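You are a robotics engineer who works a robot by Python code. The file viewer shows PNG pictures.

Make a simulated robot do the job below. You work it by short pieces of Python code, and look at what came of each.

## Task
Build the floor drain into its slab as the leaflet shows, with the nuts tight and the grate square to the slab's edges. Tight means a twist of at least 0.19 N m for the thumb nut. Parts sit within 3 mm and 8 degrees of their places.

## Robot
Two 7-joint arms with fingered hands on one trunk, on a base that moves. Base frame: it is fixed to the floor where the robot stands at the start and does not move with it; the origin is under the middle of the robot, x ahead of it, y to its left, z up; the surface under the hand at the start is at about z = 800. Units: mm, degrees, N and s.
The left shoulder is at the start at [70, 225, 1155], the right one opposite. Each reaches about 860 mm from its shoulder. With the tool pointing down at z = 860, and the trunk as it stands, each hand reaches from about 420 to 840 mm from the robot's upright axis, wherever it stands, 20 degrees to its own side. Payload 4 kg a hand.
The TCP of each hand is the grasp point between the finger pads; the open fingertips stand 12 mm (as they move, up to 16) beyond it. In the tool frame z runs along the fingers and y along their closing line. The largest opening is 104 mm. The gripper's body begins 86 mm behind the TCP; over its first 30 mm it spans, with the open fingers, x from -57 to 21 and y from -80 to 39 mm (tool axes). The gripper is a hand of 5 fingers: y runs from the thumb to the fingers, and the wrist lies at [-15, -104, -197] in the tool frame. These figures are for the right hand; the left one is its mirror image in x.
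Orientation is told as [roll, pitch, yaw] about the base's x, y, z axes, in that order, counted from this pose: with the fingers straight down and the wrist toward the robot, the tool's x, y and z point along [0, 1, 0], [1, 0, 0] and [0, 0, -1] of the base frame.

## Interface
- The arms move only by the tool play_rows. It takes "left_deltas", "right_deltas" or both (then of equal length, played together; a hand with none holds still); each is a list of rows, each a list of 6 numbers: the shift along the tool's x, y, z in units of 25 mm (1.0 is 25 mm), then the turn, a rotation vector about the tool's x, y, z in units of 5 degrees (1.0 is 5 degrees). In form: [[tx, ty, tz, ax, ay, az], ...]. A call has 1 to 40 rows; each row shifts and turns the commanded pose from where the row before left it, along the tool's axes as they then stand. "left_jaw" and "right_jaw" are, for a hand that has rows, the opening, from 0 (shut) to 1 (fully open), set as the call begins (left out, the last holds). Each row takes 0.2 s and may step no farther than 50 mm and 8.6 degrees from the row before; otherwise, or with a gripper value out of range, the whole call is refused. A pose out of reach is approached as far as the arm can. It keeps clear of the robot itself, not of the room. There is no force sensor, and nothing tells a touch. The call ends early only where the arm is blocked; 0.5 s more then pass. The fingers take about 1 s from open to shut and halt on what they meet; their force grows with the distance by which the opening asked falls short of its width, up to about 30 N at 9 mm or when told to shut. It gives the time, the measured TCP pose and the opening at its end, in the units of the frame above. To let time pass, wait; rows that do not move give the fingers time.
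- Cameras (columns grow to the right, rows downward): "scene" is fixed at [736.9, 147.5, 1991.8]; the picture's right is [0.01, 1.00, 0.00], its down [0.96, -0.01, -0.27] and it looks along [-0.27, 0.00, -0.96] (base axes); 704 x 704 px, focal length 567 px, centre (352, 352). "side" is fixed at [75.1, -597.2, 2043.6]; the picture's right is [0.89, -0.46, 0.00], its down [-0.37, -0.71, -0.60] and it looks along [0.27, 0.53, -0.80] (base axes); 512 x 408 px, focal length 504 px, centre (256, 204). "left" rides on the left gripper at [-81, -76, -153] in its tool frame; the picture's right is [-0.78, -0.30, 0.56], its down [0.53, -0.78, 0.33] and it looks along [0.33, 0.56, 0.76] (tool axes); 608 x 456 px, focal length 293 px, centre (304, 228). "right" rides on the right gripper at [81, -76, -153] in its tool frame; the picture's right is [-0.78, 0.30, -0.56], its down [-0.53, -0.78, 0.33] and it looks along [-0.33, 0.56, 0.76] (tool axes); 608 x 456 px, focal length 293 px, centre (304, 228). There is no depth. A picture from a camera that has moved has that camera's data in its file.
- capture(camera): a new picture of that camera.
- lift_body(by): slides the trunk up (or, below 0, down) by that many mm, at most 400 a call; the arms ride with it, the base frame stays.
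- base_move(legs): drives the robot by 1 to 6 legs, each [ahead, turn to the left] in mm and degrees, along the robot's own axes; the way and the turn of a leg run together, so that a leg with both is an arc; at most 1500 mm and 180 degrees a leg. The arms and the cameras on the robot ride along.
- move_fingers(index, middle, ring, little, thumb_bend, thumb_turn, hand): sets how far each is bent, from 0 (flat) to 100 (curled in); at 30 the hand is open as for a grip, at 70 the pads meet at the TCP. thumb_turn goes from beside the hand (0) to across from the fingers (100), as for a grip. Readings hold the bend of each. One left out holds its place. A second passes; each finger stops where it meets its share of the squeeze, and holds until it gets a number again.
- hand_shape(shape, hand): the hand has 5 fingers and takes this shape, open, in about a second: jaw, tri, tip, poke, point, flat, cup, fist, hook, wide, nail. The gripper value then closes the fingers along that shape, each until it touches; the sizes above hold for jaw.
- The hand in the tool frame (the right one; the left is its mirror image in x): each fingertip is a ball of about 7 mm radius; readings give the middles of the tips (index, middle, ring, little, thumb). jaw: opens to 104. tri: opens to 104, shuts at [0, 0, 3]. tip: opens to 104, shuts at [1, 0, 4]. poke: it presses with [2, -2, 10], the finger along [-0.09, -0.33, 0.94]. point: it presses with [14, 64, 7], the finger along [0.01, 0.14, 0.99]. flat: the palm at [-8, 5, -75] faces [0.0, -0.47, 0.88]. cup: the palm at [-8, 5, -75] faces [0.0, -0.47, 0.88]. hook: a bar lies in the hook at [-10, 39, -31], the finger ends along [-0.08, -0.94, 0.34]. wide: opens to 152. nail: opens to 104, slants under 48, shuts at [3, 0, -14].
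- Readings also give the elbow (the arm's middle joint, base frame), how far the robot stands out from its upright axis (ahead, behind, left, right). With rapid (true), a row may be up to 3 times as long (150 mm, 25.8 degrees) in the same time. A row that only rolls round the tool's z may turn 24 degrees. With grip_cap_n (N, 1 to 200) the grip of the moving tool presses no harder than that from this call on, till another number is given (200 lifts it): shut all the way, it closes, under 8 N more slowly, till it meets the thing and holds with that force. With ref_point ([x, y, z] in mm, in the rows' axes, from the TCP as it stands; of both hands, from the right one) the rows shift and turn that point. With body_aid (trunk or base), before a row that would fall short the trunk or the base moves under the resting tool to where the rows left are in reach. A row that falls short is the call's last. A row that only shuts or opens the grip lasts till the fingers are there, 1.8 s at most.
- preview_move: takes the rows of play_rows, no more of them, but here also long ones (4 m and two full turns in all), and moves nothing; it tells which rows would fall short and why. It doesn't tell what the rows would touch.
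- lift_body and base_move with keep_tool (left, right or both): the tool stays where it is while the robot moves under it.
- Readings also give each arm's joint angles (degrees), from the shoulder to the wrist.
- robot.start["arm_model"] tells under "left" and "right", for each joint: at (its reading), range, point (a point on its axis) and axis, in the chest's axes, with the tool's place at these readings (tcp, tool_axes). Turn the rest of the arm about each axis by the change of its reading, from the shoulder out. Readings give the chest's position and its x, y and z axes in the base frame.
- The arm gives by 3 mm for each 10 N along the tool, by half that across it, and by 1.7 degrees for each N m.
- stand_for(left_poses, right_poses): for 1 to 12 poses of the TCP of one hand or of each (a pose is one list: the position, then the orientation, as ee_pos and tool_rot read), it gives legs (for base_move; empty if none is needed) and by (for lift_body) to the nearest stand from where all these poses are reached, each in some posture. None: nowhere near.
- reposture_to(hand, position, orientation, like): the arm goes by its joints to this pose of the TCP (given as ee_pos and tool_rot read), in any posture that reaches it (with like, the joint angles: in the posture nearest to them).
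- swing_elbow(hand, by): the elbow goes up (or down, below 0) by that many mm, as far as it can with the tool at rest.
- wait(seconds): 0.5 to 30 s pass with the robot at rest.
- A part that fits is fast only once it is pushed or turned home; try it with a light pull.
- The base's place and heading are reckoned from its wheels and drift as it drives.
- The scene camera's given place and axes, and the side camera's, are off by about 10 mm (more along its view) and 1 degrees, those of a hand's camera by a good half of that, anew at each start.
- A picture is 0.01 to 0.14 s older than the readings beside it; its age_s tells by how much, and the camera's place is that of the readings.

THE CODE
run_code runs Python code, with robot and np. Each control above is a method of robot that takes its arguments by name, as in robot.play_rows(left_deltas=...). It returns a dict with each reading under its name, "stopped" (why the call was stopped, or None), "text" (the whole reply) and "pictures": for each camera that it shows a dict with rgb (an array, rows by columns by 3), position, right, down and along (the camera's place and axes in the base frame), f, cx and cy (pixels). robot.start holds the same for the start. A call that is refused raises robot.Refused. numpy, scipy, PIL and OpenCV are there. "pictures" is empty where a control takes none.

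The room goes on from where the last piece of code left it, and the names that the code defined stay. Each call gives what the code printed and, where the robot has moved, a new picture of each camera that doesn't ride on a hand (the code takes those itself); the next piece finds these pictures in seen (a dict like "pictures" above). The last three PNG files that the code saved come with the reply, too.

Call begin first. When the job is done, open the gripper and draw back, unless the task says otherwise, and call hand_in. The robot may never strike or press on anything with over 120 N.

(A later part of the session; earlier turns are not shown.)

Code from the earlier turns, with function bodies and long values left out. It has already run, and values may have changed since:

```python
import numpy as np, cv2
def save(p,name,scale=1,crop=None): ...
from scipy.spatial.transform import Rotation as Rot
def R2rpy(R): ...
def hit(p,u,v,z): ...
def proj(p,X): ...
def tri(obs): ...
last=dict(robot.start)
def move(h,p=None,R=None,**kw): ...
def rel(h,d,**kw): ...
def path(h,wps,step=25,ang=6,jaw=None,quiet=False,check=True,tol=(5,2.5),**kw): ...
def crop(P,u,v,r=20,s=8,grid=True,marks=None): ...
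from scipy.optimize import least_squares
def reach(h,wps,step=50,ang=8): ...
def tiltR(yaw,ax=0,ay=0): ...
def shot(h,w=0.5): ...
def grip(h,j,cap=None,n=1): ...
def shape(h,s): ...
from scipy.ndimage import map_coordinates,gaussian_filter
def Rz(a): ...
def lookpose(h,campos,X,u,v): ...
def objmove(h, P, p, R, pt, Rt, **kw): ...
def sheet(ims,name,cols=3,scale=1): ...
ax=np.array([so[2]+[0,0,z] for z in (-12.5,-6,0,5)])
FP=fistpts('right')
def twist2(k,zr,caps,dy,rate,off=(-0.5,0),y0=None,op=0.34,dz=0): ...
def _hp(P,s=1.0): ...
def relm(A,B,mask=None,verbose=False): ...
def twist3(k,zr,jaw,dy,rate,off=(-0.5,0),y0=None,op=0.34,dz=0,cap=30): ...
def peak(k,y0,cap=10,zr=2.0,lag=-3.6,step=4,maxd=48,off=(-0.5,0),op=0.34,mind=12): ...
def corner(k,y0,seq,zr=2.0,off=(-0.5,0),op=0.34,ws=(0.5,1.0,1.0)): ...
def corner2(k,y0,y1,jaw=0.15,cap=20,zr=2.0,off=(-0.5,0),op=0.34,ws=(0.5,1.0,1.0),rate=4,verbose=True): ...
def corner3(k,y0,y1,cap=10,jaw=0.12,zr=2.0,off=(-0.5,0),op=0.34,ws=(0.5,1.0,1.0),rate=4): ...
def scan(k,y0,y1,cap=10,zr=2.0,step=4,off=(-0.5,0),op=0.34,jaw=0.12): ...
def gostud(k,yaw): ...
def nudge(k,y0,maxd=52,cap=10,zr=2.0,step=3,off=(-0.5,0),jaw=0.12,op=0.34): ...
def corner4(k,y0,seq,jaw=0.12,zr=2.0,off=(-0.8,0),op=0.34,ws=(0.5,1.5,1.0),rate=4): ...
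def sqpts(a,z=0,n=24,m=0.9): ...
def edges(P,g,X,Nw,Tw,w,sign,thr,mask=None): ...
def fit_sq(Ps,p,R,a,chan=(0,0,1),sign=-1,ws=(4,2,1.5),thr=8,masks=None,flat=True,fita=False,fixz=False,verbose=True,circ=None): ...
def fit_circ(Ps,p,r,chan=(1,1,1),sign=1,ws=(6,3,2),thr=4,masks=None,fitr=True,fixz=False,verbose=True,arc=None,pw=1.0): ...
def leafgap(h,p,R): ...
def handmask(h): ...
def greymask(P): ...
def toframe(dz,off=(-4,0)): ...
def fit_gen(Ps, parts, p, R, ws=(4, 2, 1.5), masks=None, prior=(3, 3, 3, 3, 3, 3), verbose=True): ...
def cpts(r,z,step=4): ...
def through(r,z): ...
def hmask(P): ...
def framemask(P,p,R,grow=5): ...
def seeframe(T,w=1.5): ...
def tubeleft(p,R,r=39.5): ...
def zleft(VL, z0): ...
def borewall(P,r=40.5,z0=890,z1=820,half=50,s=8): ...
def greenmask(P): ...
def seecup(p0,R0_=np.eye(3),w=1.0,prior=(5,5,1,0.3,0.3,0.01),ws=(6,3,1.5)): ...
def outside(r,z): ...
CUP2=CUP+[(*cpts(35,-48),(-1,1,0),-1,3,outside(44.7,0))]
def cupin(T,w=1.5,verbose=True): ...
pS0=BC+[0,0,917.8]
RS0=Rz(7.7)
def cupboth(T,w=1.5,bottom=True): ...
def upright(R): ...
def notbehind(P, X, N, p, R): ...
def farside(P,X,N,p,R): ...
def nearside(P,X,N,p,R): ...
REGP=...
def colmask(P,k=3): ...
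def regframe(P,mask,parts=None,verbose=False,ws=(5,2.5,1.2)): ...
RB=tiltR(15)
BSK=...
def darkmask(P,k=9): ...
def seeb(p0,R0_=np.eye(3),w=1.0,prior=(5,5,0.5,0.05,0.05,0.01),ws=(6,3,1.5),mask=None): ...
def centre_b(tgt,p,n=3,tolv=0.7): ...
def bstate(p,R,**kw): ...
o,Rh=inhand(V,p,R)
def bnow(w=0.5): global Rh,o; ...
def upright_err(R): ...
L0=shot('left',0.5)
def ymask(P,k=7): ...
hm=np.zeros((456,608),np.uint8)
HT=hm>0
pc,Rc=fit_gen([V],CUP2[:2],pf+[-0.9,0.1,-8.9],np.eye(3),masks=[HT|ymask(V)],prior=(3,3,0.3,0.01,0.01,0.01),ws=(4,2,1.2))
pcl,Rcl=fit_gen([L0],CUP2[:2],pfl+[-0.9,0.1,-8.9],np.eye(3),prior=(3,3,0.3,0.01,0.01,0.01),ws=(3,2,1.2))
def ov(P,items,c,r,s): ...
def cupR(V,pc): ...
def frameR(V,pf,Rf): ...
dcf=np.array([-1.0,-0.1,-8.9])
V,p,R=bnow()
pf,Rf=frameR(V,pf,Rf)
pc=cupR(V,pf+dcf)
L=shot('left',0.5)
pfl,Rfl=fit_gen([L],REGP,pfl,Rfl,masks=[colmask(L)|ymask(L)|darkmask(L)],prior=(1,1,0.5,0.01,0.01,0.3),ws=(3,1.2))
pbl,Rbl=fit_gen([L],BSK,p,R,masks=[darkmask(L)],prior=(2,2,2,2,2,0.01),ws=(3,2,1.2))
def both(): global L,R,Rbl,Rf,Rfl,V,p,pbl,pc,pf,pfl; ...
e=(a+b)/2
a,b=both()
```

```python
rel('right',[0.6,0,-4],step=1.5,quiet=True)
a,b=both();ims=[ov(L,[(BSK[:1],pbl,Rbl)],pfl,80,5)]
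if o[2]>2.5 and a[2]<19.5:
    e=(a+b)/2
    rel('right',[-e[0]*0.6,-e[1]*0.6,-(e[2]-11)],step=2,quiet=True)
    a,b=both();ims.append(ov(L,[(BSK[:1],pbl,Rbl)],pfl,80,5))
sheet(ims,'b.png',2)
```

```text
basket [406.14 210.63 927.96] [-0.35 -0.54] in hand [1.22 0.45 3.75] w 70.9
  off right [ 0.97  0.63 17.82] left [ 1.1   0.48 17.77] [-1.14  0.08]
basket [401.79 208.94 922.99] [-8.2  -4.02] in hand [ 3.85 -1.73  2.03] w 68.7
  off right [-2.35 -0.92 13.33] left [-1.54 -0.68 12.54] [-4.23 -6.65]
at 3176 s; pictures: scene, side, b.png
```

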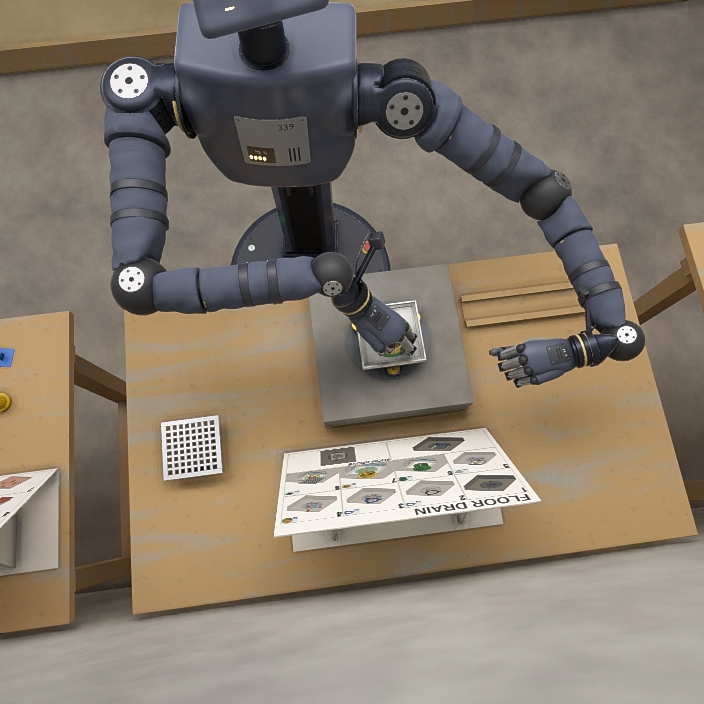

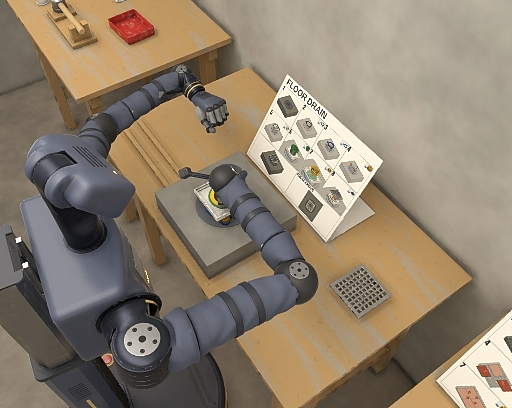

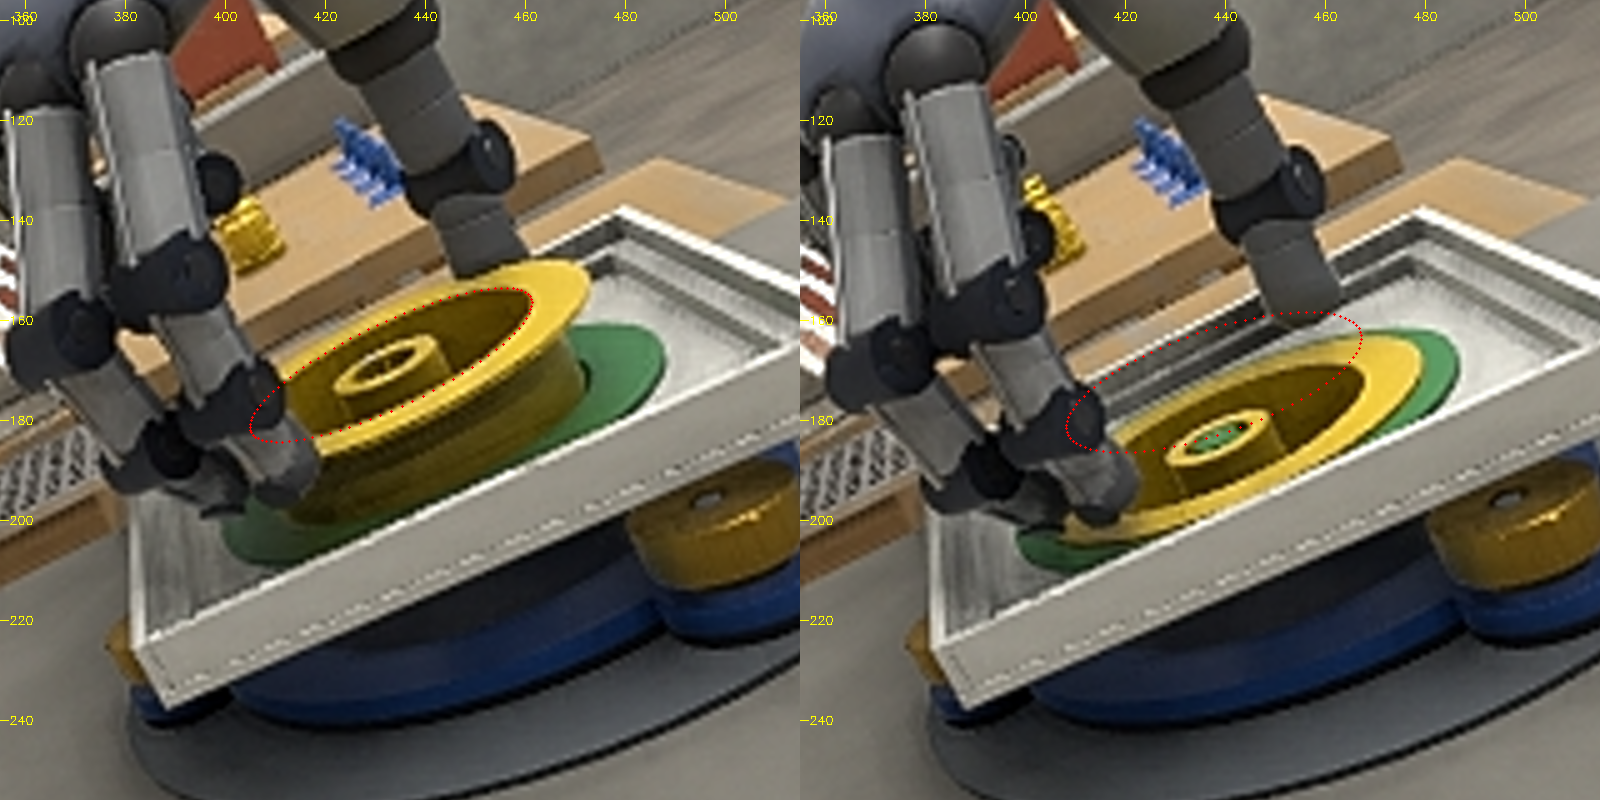

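```python
rel('right',[0,0,25],step=6)
grip('right',0.9,cap=10,n=2)
move('right',np.array([410,200,985]),Rz(52.7-15)@RB)
V=shot('right',0.6);L=shot('left',0.5)
pf,Rf=fit_gen([V],REGP,pS0,RS0,masks=[HT|ymask(V)|colmask(V)],prior=(4,4,1,0.01,0.01,1),ws=(4,2,1.2))
pb,Rb=fit_gen([V],BSK,pf+dcf+[0,0,1.8],np.eye(3),masks=[HT],prior=(2,2,2,2,2,0.01),ws=(3,2,1.2));print('right off',pb-pf)
pfl,Rfl=fit_gen([L],REGP,pfl,Rfl,masks=[colmask(L)|ymask(L)],prior=(2,2,1,0.01,0.01,1),ws=(3,1.2))
pbl,Rbl=fit_gen([L],BSK,pfl+dcf+[0,0,1.8],np.eye(3),prior=(2,2,2,2,2,0.01),ws=(2,1.2));print('left off',pbl-pfl)
u,v=proj(V,pf[None])[0];u2,v2=proj(L,pfl[None])[0]
sheet([crop(V,u,v,96,5),crop(L,u2,v2+10,80,6)],'b.png',2)
```

```text
right t=3177.7 pos [406.4 208.5 950.5] rot [4.8, -1.6, 52.5] err [-1.1  -0.47  0.44] [ 0.05 -0.03 -0.07] w 69.3 stop None
right t=3179.6 pos [408.  198.7 983.8] rot [-0.3, 0.2, 52.6] err [-2.  -1.3 -1.2] [-0.34 -0.12 -0.1 ] w 94.4 stop None
fit [405.36 210.36 918.39] [-0.   -0.    7.53] n [48, 53, 0, 21, 27] med 0.21
fit [406.16 211.74 909.5 ] [ 0.22 -0.35 -0.  ] n [90, 90, 36, 36] med 0.07
right off [ 0.8   1.38 -8.89]
fit [405.56 208.51 917.99] [0.   0.   7.31] n [72, 72, 0, 12, 50] med 0.21
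fit [405.99 208.67 909.85] [-0.08  0.41 -0.  ] n [90, 90, 36, 36] med 0.13
left off [ 0.43  0.16 -8.14]
at 3181 s; pictures: scene, side, b.png
```

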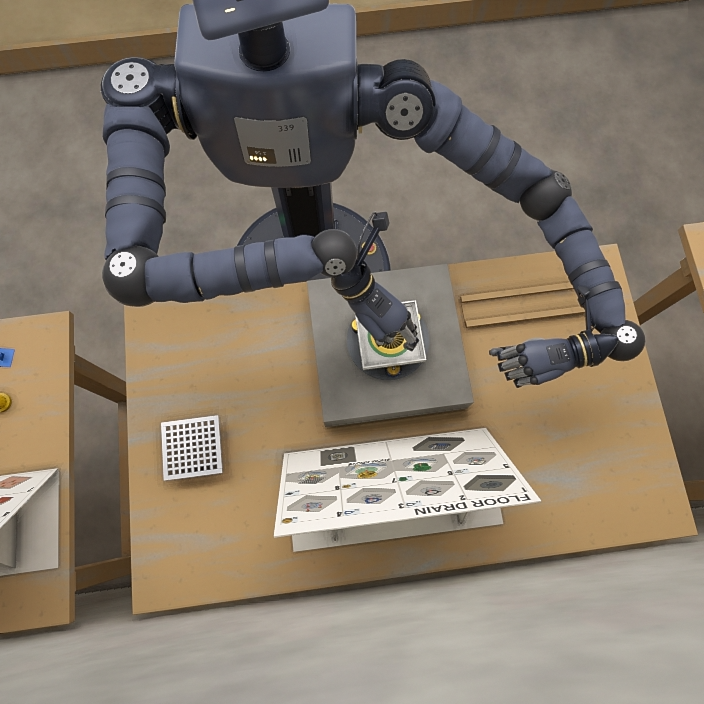

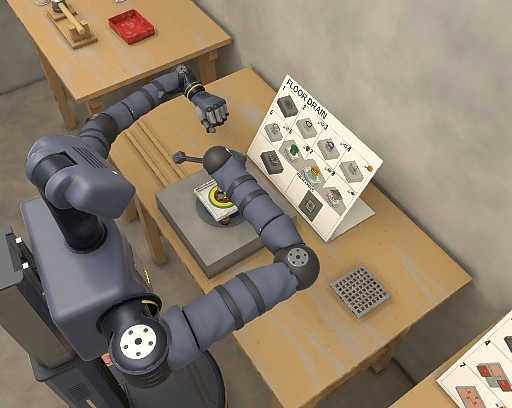

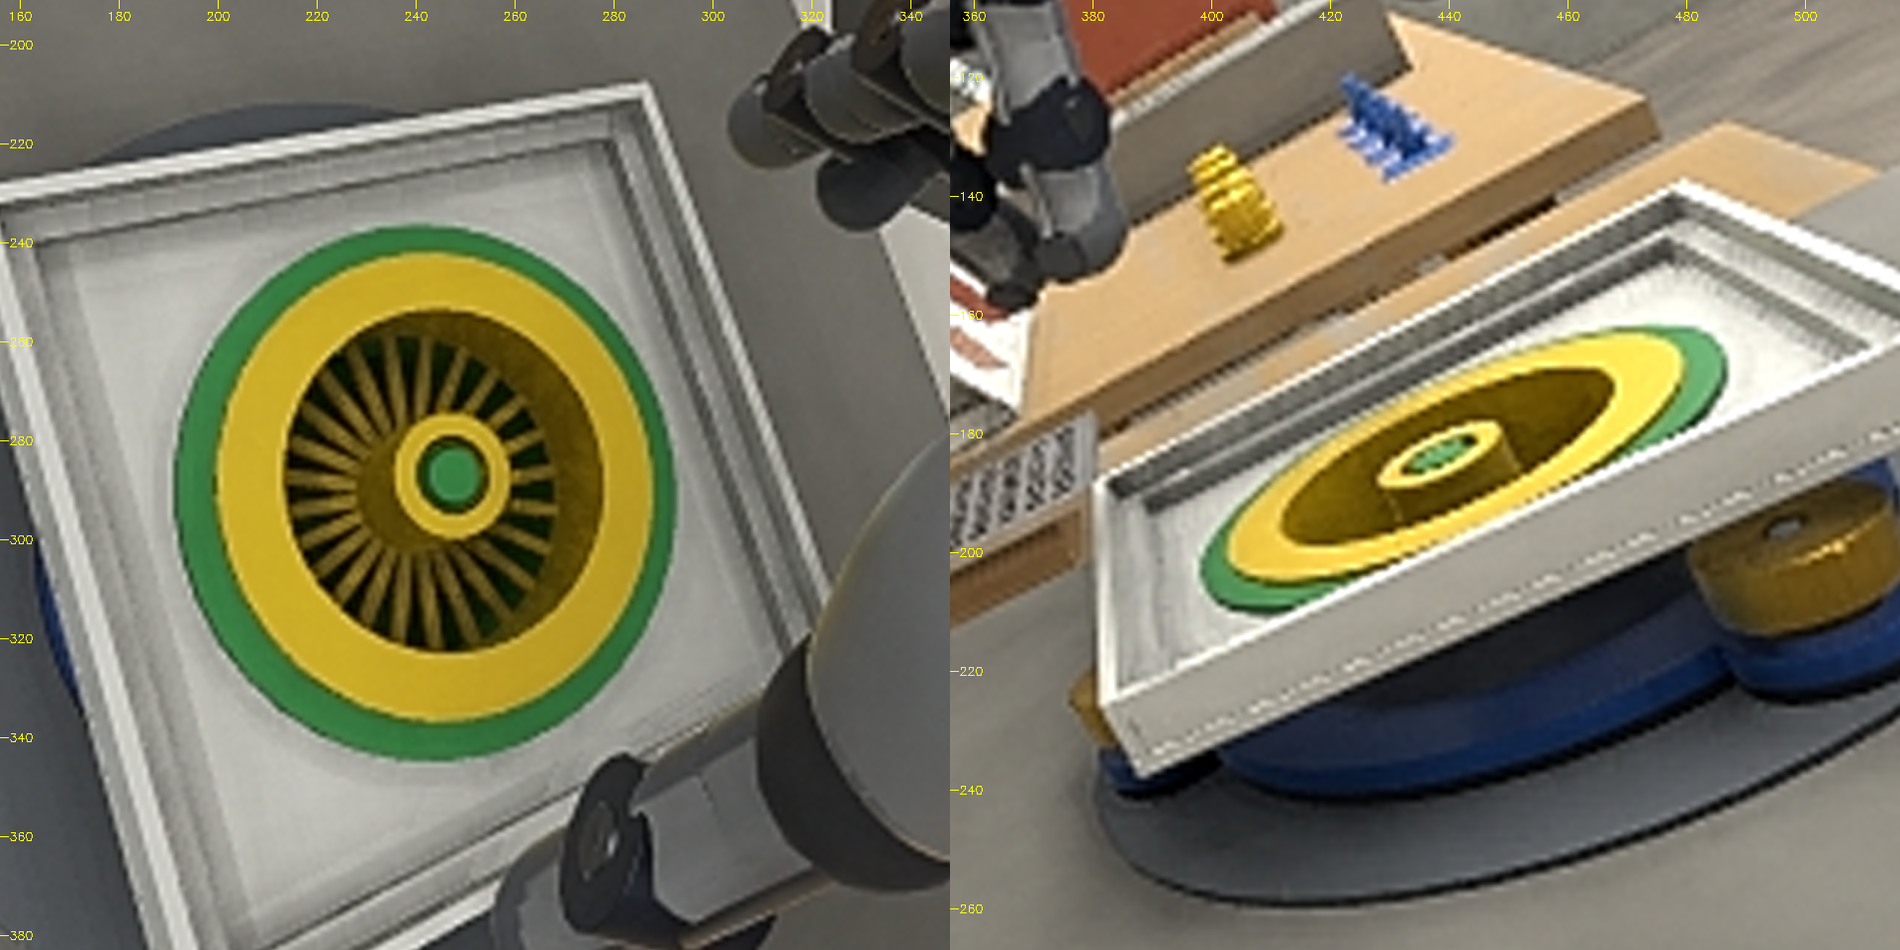

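```python
Vfr=V;Lfr=L
path('right',[(np.array([440,0,985]),tiltR(30)),(np.array([600,-200,930]),tiltR(10))],step=25,tol=(8,3))
G1=shot('right',0.6)
move('right',np.array([610,-230,890]),tiltR(10),tol=(8,3))
G2=shot('right',0.6)
sheet([G1,G2],'a.png',2)
u,v=proj(G2,np.array([[616,-190,825.]]))[0]
save(crop(G2,u,v,130,5),'b.png')
```

```text
right t=3185.8 pos [ 601.3 -199.1  929. ] rot [0.0, 0.1, 10.3] err [ 1.3  0.9 -1. ] [-0.02  0.1   0.3 ] w 94.4 stop None
right t=3187.5 pos [ 609.3 -228.3  890.3] rot [0.1, 0.1, 10.3] err [-0.7  1.7  0.3] [0.08 0.12 0.3 ] w 94.4 stop None
at 3188 s; pictures: scene, side, a.png, b.png
```

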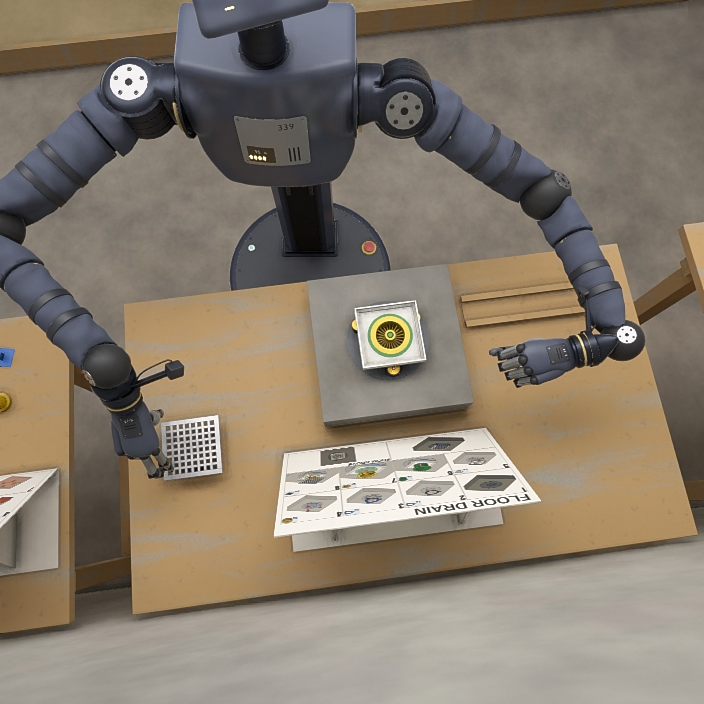

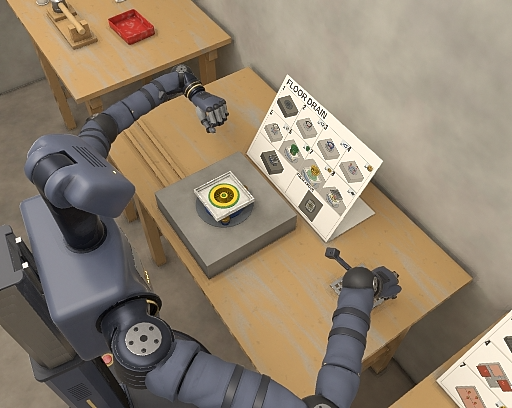

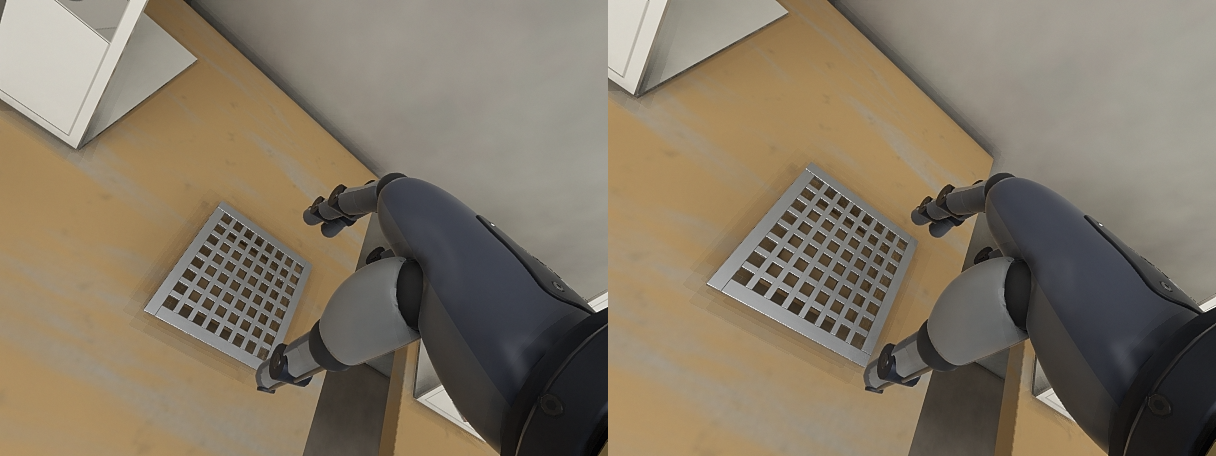

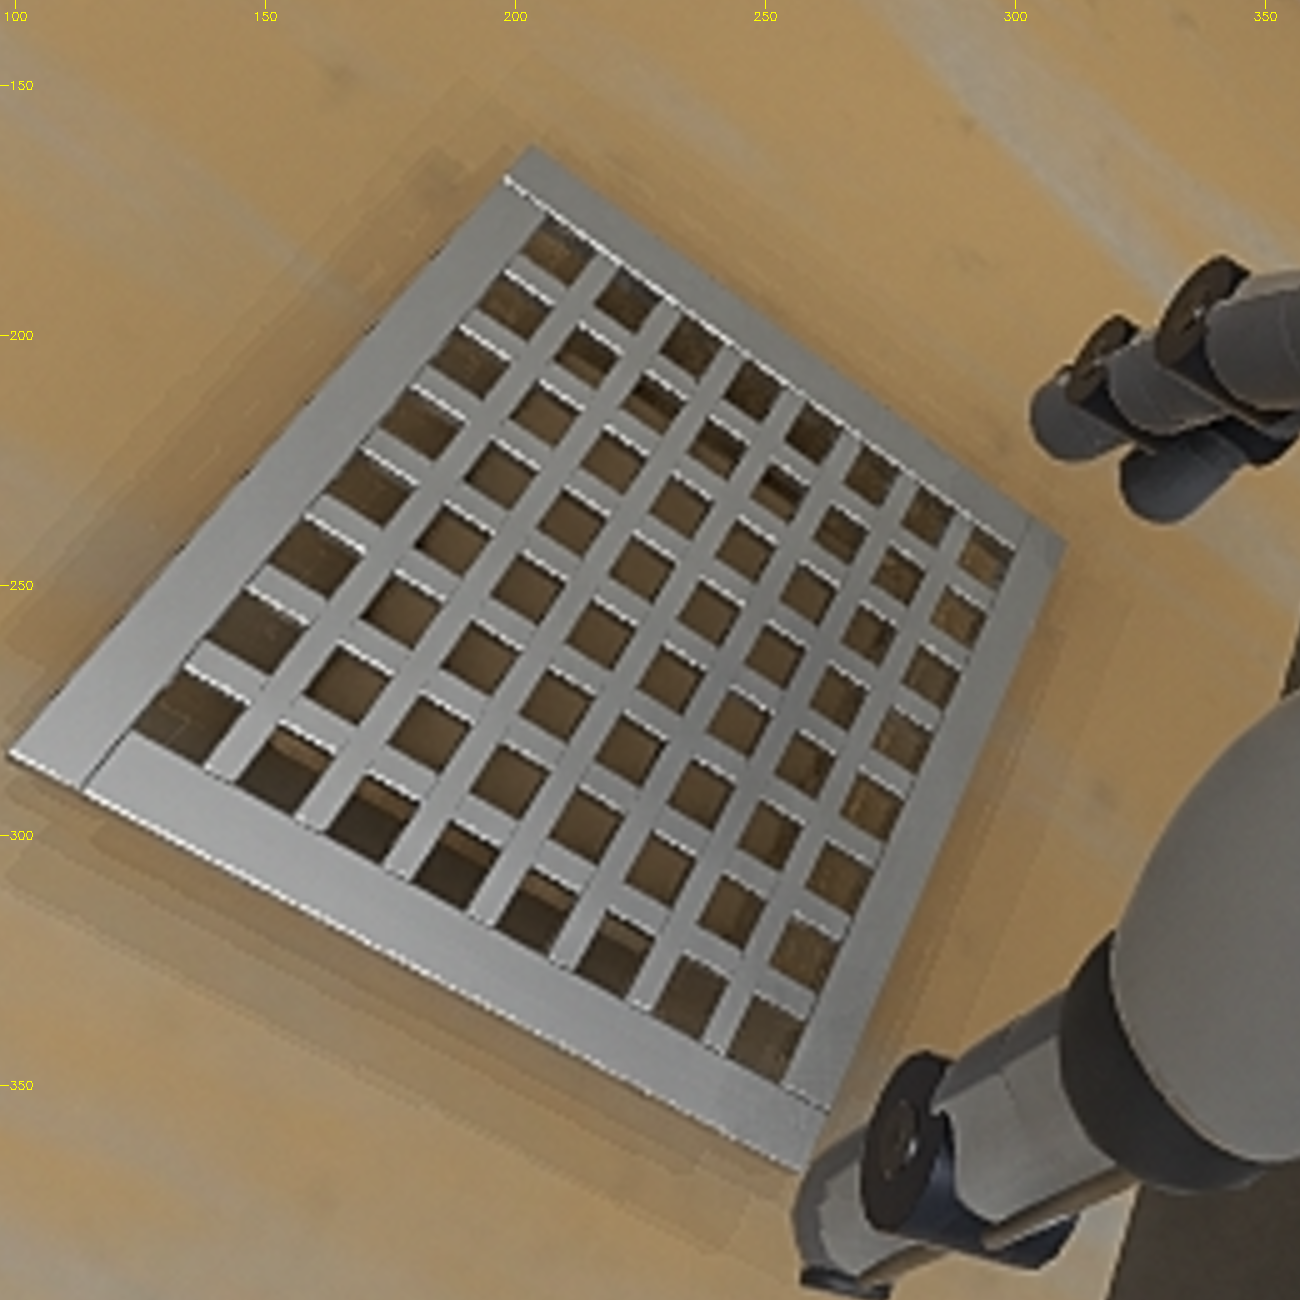

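```python
cs=np.array([hit(G2,u,v,825) for u,v in [(203.5,161.5),(310.5,241.5),(257,367),(98.5,283.5)]]);print(cs)
c=cs.mean(0);d=cs[1]-cs[0];print(c,np.linalg.norm(np.diff(np.vstack([cs,cs[:1]]),axis=0),axis=1),np.degrees(np.arctan2(d[1],d[0])))
pG,RG,aG=fit_sq([G1,G2],c,Rz(np.degrees(np.arctan2(d[1],d[0]))+90),57,chan=(-1,0,1),masks=[HT,HT],fita=True,thr=5)
print(FP.min(0),FP.max(0))
for cp in [(400,-330,890),(380,-200,900),(450,-420,880),(420,-380,870),(380,-280,870)]:
    for u,v in[(170,228),(200,330)]:
        pp,RR_=lookpose('right',cp,pG,u,v);X=pp+FP@RR_.T
        print(cp,(u,v),pp.round(),R2rpy(RR_).round(),'minz',X[:,2].min().round(),'wrist',(pp+RR_@[-15,-104,-197]).round(),reach('right',[(pp+[0,0,80],RR_),(pp,RR_)])[0])
```

```text
[[ 674.17 -119.61  825.  ]
 [ 689.43 -241.43  825.  ]
 [ 568.01 -256.13  825.  ]
 [ 551.94 -135.74  825.  ]]
[ 620.88 -188.23  825.  ] [122.77 122.31 121.46 123.29] -82.85957110036479
sq [ 612.89 -186.58  841.99] [ 0.   -0.    7.41] a 56.75 n [86, 92] med 0.09
[ -63. -152. -245.] [106.  41. -12.]
(400, -330, 890) (170, 228) [ 586. -307.  867.] [  4. -57.  29.] minz 827.0 wrist [ 407. -439.  886.] True
(400, -330, 890) (200, 330) [ 547. -215.  921.] [-58. -32. 106.] minz 872.0 wrist [ 434. -403.  964.] True
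(380, -200, 900) (170, 228) [ 550. -275.  867.] [  4. -54.  -2.] minz 830.0 wrist [ 331. -297.  900.] True
(380, -200, 900) (200, 330) [ 566. -176.  920.] [-55. -31.  73.] minz 880.0 wrist [ 377. -280.  975.] True
(450, -420, 880) (170, 228) [ 616. -330.  866.] [  5. -60.  49.] minz 824.0 wrist [ 496. -519.  874.] True
(450, -420, 880) (200, 330) [ 544. -261.  921.] [-62. -33. 129.] minz 861.0 wrist [ 506. -479.  953.] True
(420, -380, 870) (170, 228) [ 599. -320.  861.] [  5. -62.  39.] minz 818.0 wrist [ 449. -485.  862.] True
(420, -380, 870) (200, 330) [ 540. -241.  916.] [-64. -33. 120.] minz 851.0 wrist [ 463. -449.  943.] True
(380, -280, 870) (170, 228) [ 568. -296.  859.] [  5. -61.  16.] minz 817.0 wrist [ 365. -388.  862.] True
(380, -280, 870) (200, 330) [ 545. -199.  915.] [-63. -33.  96.] minz 851.0 wrist [ 393. -360.  943.] True
at 3188 s; pictures: scene, side
```

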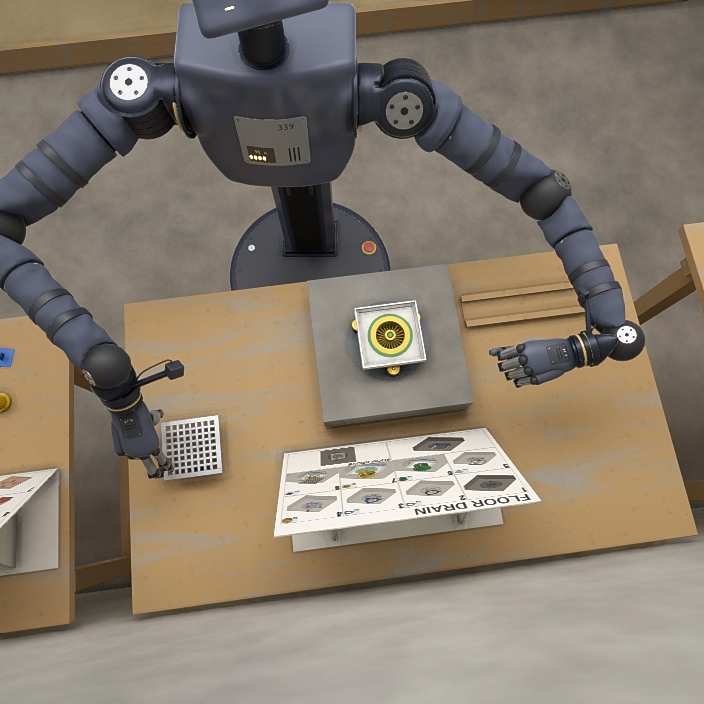

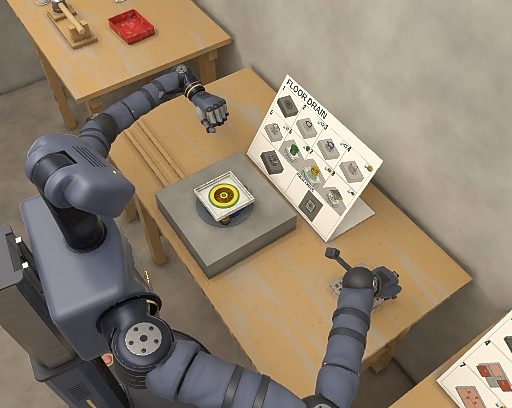

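```python
move('right',np.array([560,-240,950]),tiltR(10),tol=(8,3))
shape('right','fist')
pp,RR_=lookpose('right',(340,-230,895),pG,170,228);X=pp+FP@RR_.T
print(pp,R2rpy(RR_),X.min(0),X.max(0))
path('right',[(pp+[0,0,70],RR_)],tol=(8,3));print(last['right_elbow'] if 'right_elbow' in last else [k for k in last if 'elbow' in k])
G3=shot('right',0.6)
path('right',[(pp,RR_)],step=15,tol=(8,3))
G4=shot('right',0.6)
sheet([G3,G4],'a.png',2)
u,v=proj(G4,pG[None])[0]
save(crop(G4,u,v+10,100,7),'b.png')
```

```text
right t=3189.3 pos [ 560.6 -239.4  950.1] rot [0.0, 0.0, 10.3] err [0.6 0.6 0.1] [0.  0.  0.3] w 94.4 stop None
[ 518.54 -287.43  871.06] [  4.44 -56.61   3.72] [ 261.08 -379.44  831.75] [ 538.64 -205.23  977.26]
right t=3193.4 pos [ 518.4 -288.4  941.4] rot [4.9, -56.8, 3.5] err [-0.14 -0.97  0.34] [ 0.26 -0.17  0.16] w 0.0 stop None
[114.9, -545.1, 1090.8]
right t=3195.3 pos [ 519.3 -287.1  871.7] rot [4.7, -56.9, 3.6] err [0.76 0.33 0.64] [ 0.16 -0.28  0.09] w 0.0 stop None
at 3196 s; pictures: scene, side, a.png, b.png
```

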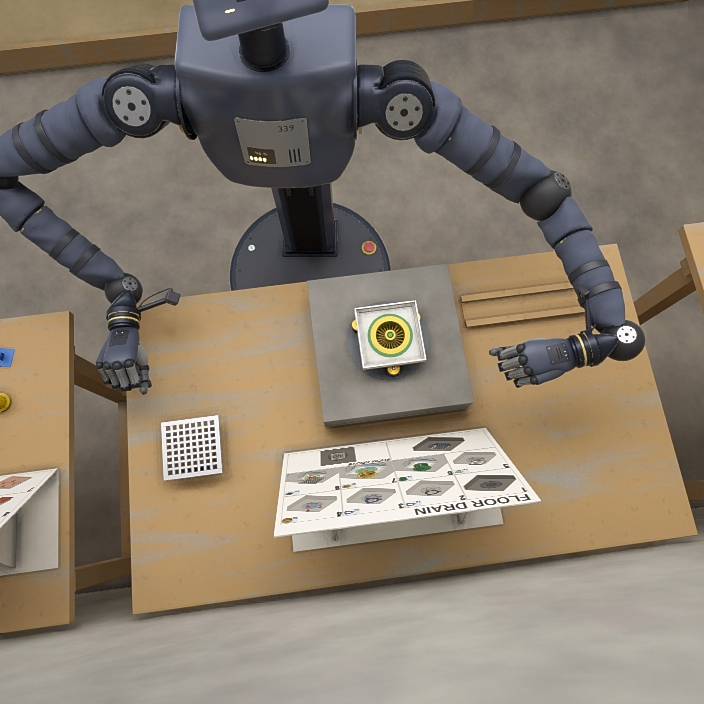

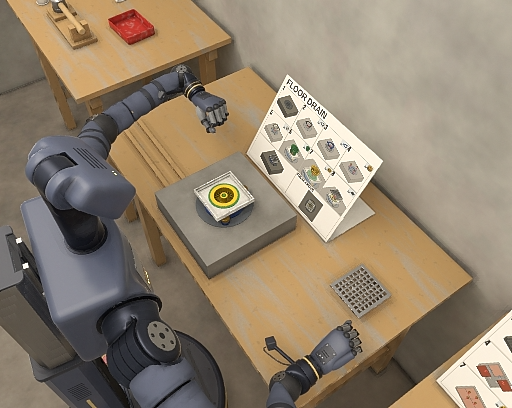

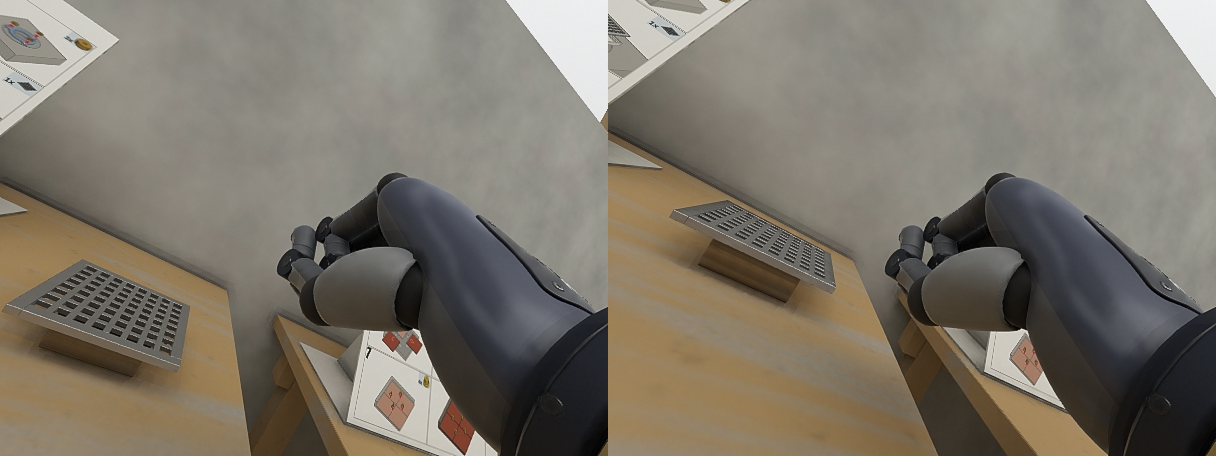

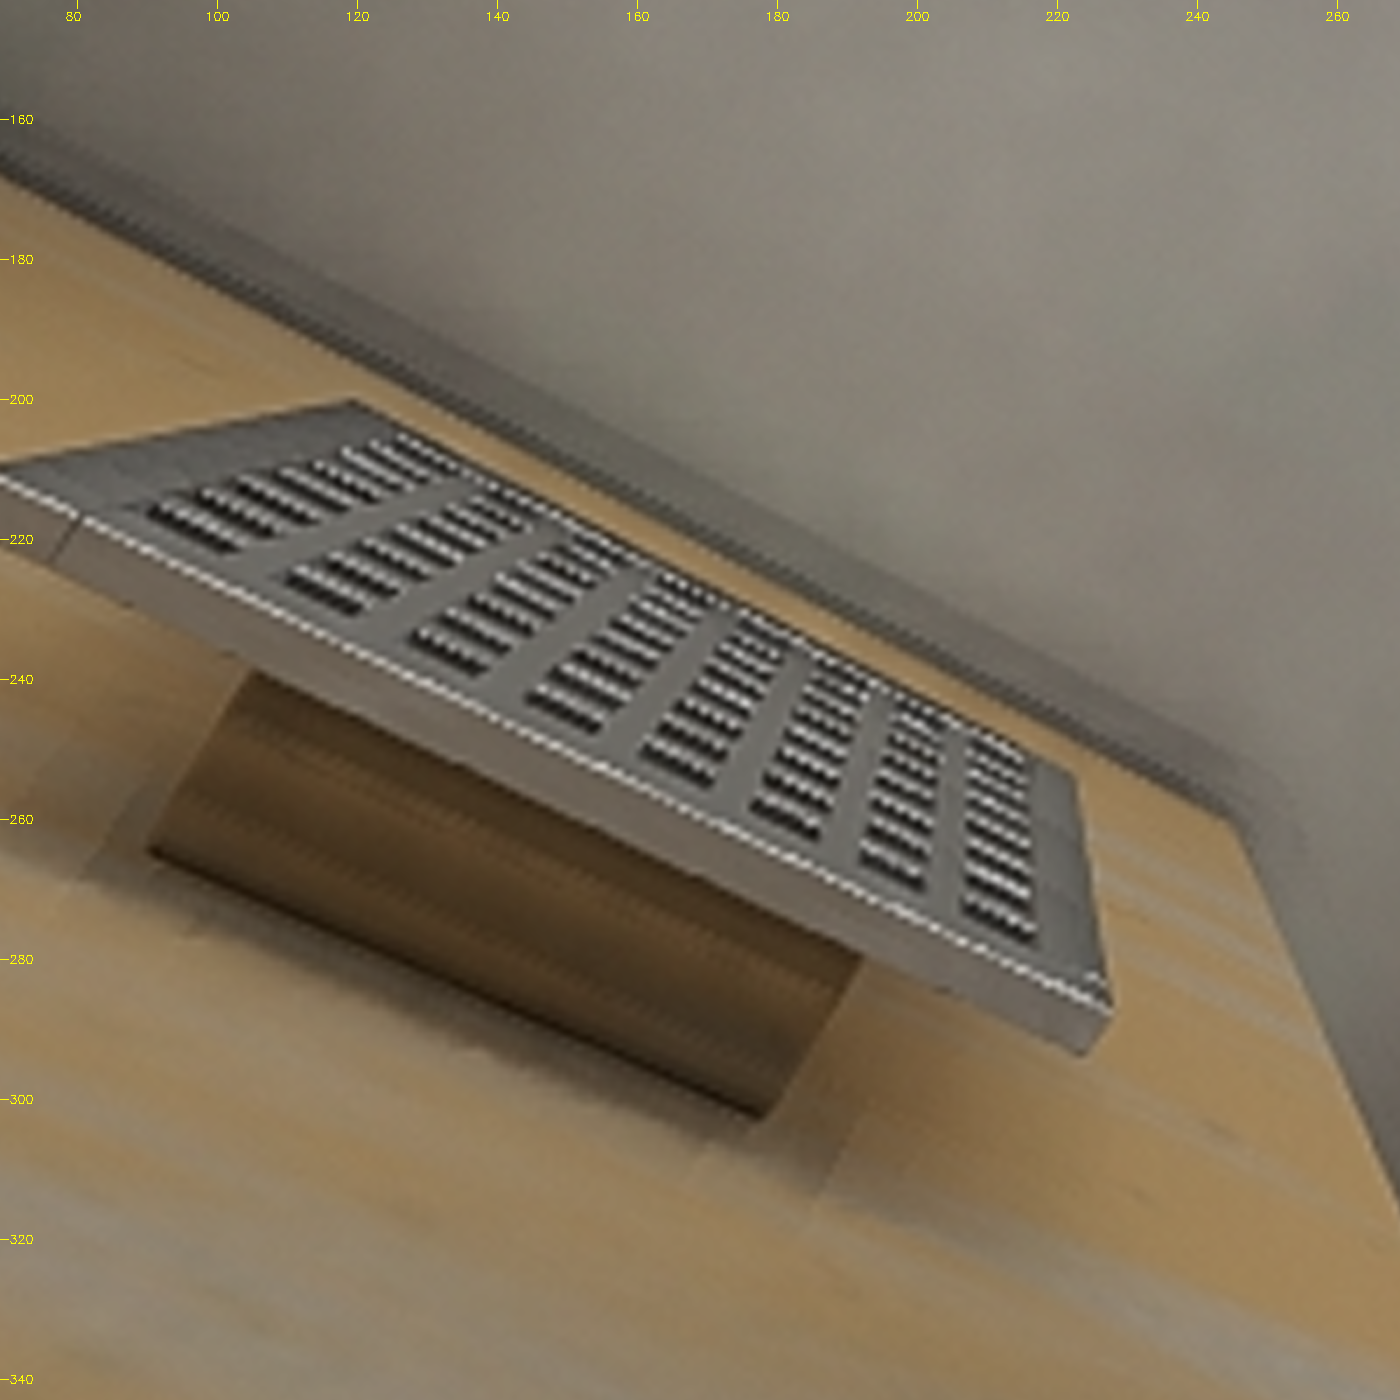

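```python
def fit_plate(Ps,p,R,a,t,masks,ws=(5,3,1.5),fita=True,flat=True,chan=(-1,0,1),thr=4,verbose=True):
    G=[np.asarray(P['rgb']).astype(float)@np.array(chan,float)/np.abs(chan).sum() for P in Ps]
    Q1,N,T=sqpts(1.0)
    for w in ws:
        D=[]
        for i,(P,g) in enumerate(zip(Ps,G)):
            near=np.einsum('ij,ij->i',N@R.T,P['position']-(p+a*Q1@R.T))>0
            X=p+(a*Q1-np.outer(near,[0,0,t]))@R.T
            ok,e,n=edges(P,g,X,N@R.T,T@R.T,w,-1,thr,masks[i]);D.append((P,Q1[ok],near[ok],e[ok],n[ok]))
        def res(x):
            Rn=Rot.from_rotvec(np.radians(x[3:6])).as_matrix()@R;o=[]
            for k,(P,Q_,nr,e,n) in enumerate(D):
                sh=x[8+3*k:11+3*k] if len(D)>1 else 0
                o.append(np.einsum('ij,ij->i',proj(P,p+x[:3]+sh+(Q_*(a+x[6])-np.outer(nr,[0,0,t+x[7]]))@Rn.T)-e,n))
            return np.concatenate(o+[x[8:]*1.0,x[3:5]*1e3*flat,x[6:8]*1e3*(not fita)])
        s=least_squares(res,np.zeros(8+3*len(D)),loss='soft_l1',f_scale=0.4)
        p=p+s.x[:3];R=Rot.from_rotvec(np.radians(s.x[3:6])).as_matrix()@R;a+=s.x[6];t+=s.x[7]
    if verbose: print('plate',p,Rot.from_matrix(R).as_euler('xyz',degrees=True),'a %.2f t %.2f'%(a,t),'n',[len(d[1]) for d in D],'med',round(float(np.median(np.abs(s.fun))),2),s.x[8:].round(1))
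    return p,R,a,t
Xs=[tri([G2,G4],[(u1,v1),(u2,v2)]) if False else None for u1,v1,u2,v2 in []]
for P,u,v in [(G4,119.5,200),(G4,222.5,253.5),(G4,228,287.5)]:
    print([hit(P,u,v,z).round(1) for z in (830,836,842)])
print([[hit(G2,u,v,z).round(1) for z in (830,836,842)] for u,v in [(203.5,161.5),(310.5,241.5),(257,367)]])
```

```text
[array([ 702.4, -109.5,  830. ]), array([ 669.1, -120.6,  836. ]), array([ 635.9, -131.6,  842. ])]
[array([ 721.6, -237.5,  830. ]), array([ 686.6, -236.9,  836. ]), array([ 651.6, -236.3,  842. ])]
[array([ 588.9, -253.8,  830. ]), array([ 566. , -251.7,  836. ]), array([ 543.1, -249.6,  842. ])]
[[array([ 670.6, -120.6,  830. ]), array([ 666.4, -121.8,  836. ]), array([ 662.2, -123. ,  842. ])], [array([ 685.6, -239.7,  830. ]), array([ 680.9, -237.5,  836. ]), array([ 676.3, -235.4,  842. ])], [array([ 566.9, -254. ,  830. ]), array([ 565.5, -251.5,  836. ]), array([ 564.2, -249. ,  842. ])]]
at 3196 s; pictures: none, as the robot has not moved
```

```python
pG,RG,aG,tG=fit_plate([G1,G2,G3,G4],np.array([615.6,-187,836.3]),Rz(7.4),58.2,5,[HT]*4,ws=(4,2,1.5))
def ovs(P,items,c,r,s):
    ms=np.vstack([proj(P,pp+sqpts(a,z,n=14,m=1)[0]@RR_.T) for pp,RR_,a,z in items])
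    u,v=proj(P,np.array(c)[None])[0];return crop(P,u,v,r,s,marks=ms)
sheet([ovs(G4,[(pG,RG,aG,0),(pG,RG,aG,-tG)],pG,110,4),ovs(G2,[(pG,RG,aG,0)],pG,110,4)],'a.png',2)
# frame profile on its far side
def prof(P,pf_,Rf_,k,rng=(-50,50)):
    u=Rf_@np.array([np.cos(k*np.pi/2),np.sin(k*np.pi/2),0]);t=np.cross([0,0,1],u)
    rr=np.arange(40,70,0.1);ss=np.linspace(*rng,40)
    X=pf_+rr[None,:,None]*u+ss[:,None,None]*t
    m=proj(P,X.reshape(-1,3));g=np.asarray(P['rgb']).astype(float).mean(2)
    pr=np.median(map_coordinates(g,[m[:,1]-.5,m[:,0]-.5],order=3).reshape(len(ss),-1),0)
    c=P['position']-pf_;return rr,pr,c@u,c[2]
import matplotlib;matplotlib.use('Agg');import matplotlib.pyplot as plt
fig,ax=plt.subplots(2,3,figsize=(16,8))
for a_,(P,pp_,RR__,k,rg) in zip(ax.flat,[(Vfr,pf,Rf,0,(-35,45)),(Vfr,pf,Rf,1,(-45,45)),(Vfr,pf,Rf,2,(-45,30)),(Vfr,pf,Rf,3,(-20,20)),(Lfr,pfl,Rfl,3,(-35,35)),(Lfr,pfl,Rfl,2,(10,35))]):
    rr,pr,cu,cz=prof(P,pp_,RR__,k,rg);a_.plot(rr,pr);a_.set_title('k%d cu %.0f cz %.0f'%(k,cu,cz));a_.set_xticks(range(40,71,2));a_.grid()
plt.tight_layout();plt.savefig('b.png',dpi=100);plt.close()
```

```text
plate [ 615.75 -187.49  836.53] [-0.   -0.    7.38] a 57.78 t 6.60 n [87, 92, 75, 81] med 0.15 [ 0.1 -0.4 -0.2 -0.1  0.4  0.6 -0.5 -0.5 -0.2  0.3  0.5  0. ]
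Traceback (most recent call last):
  File "code205", line 14, in <module>
    import matplotlib;matplotlib.use('Agg');import matplotlib.pyplot as plt
    ^^^^^^^^^^^^^^^^^
ModuleNotFoundError: No module named 'matplotlib'
at 3196 s; pictures: a.png
```

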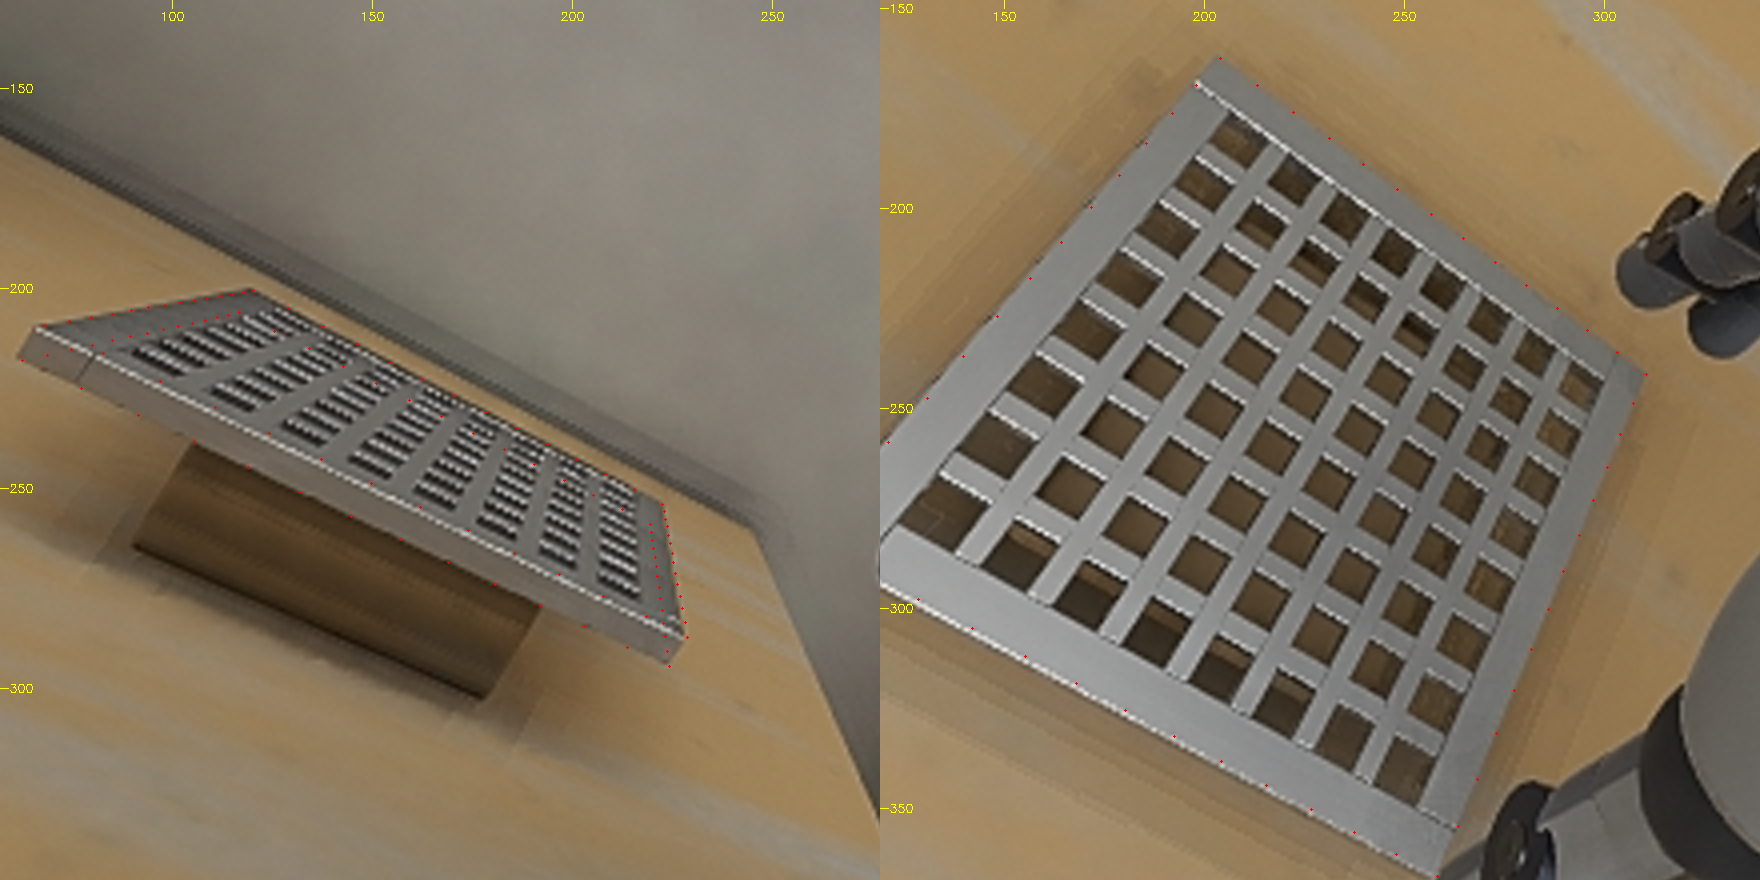

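```python
def plot(x,y,title,W=600,H=380,yl=(60,255)):
    im=np.full((H,W,3),255,np.uint8);fx=lambda v:int((v-x[0])/(x[-1]-x[0])*(W-1));fy=lambda v:int(H-20-(v-yl[0])/(yl[1]-yl[0])*(H-40))
    for v in range(int(np.ceil(x[0])),int(x[-1])+1):
        cv2.line(im,(fx(v),0),(fx(v),H),(225,225,225) if v%2 else (190,190,190),1)
        if v%2==0: cv2.putText(im,str(v),(fx(v)-8,H-5),0,0.4,(0,0,0),1)
    cv2.polylines(im,[np.array([(fx(a),fy(b)) for a,b in zip(x,y)])],False,(200,0,0),1);cv2.putText(im,title,(5,15),0,0.5,(0,0,200),1);return im
ims=[]
for (P,pp_,RR__,k,rg) in [(Vfr,pf,Rf,0,(-35,45)),(Vfr,pf,Rf,1,(-45,45)),(Vfr,pf,Rf,2,(-45,30)),(Vfr,pf,Rf,3,(-20,20)),(Lfr,pfl,Rfl,3,(-35,35)),(Lfr,pfl,Rfl,2,(10,35))]:
    rr,pr,cu,cz=prof(P,pp_,RR__,k,rg);ims.append(plot(rr,pr,'k%d cu %.0f cz %.0f'%(k,cu,cz)))
sheet(ims,'b.png',3)
```

```text
at 3196 s; pictures: b.png
```

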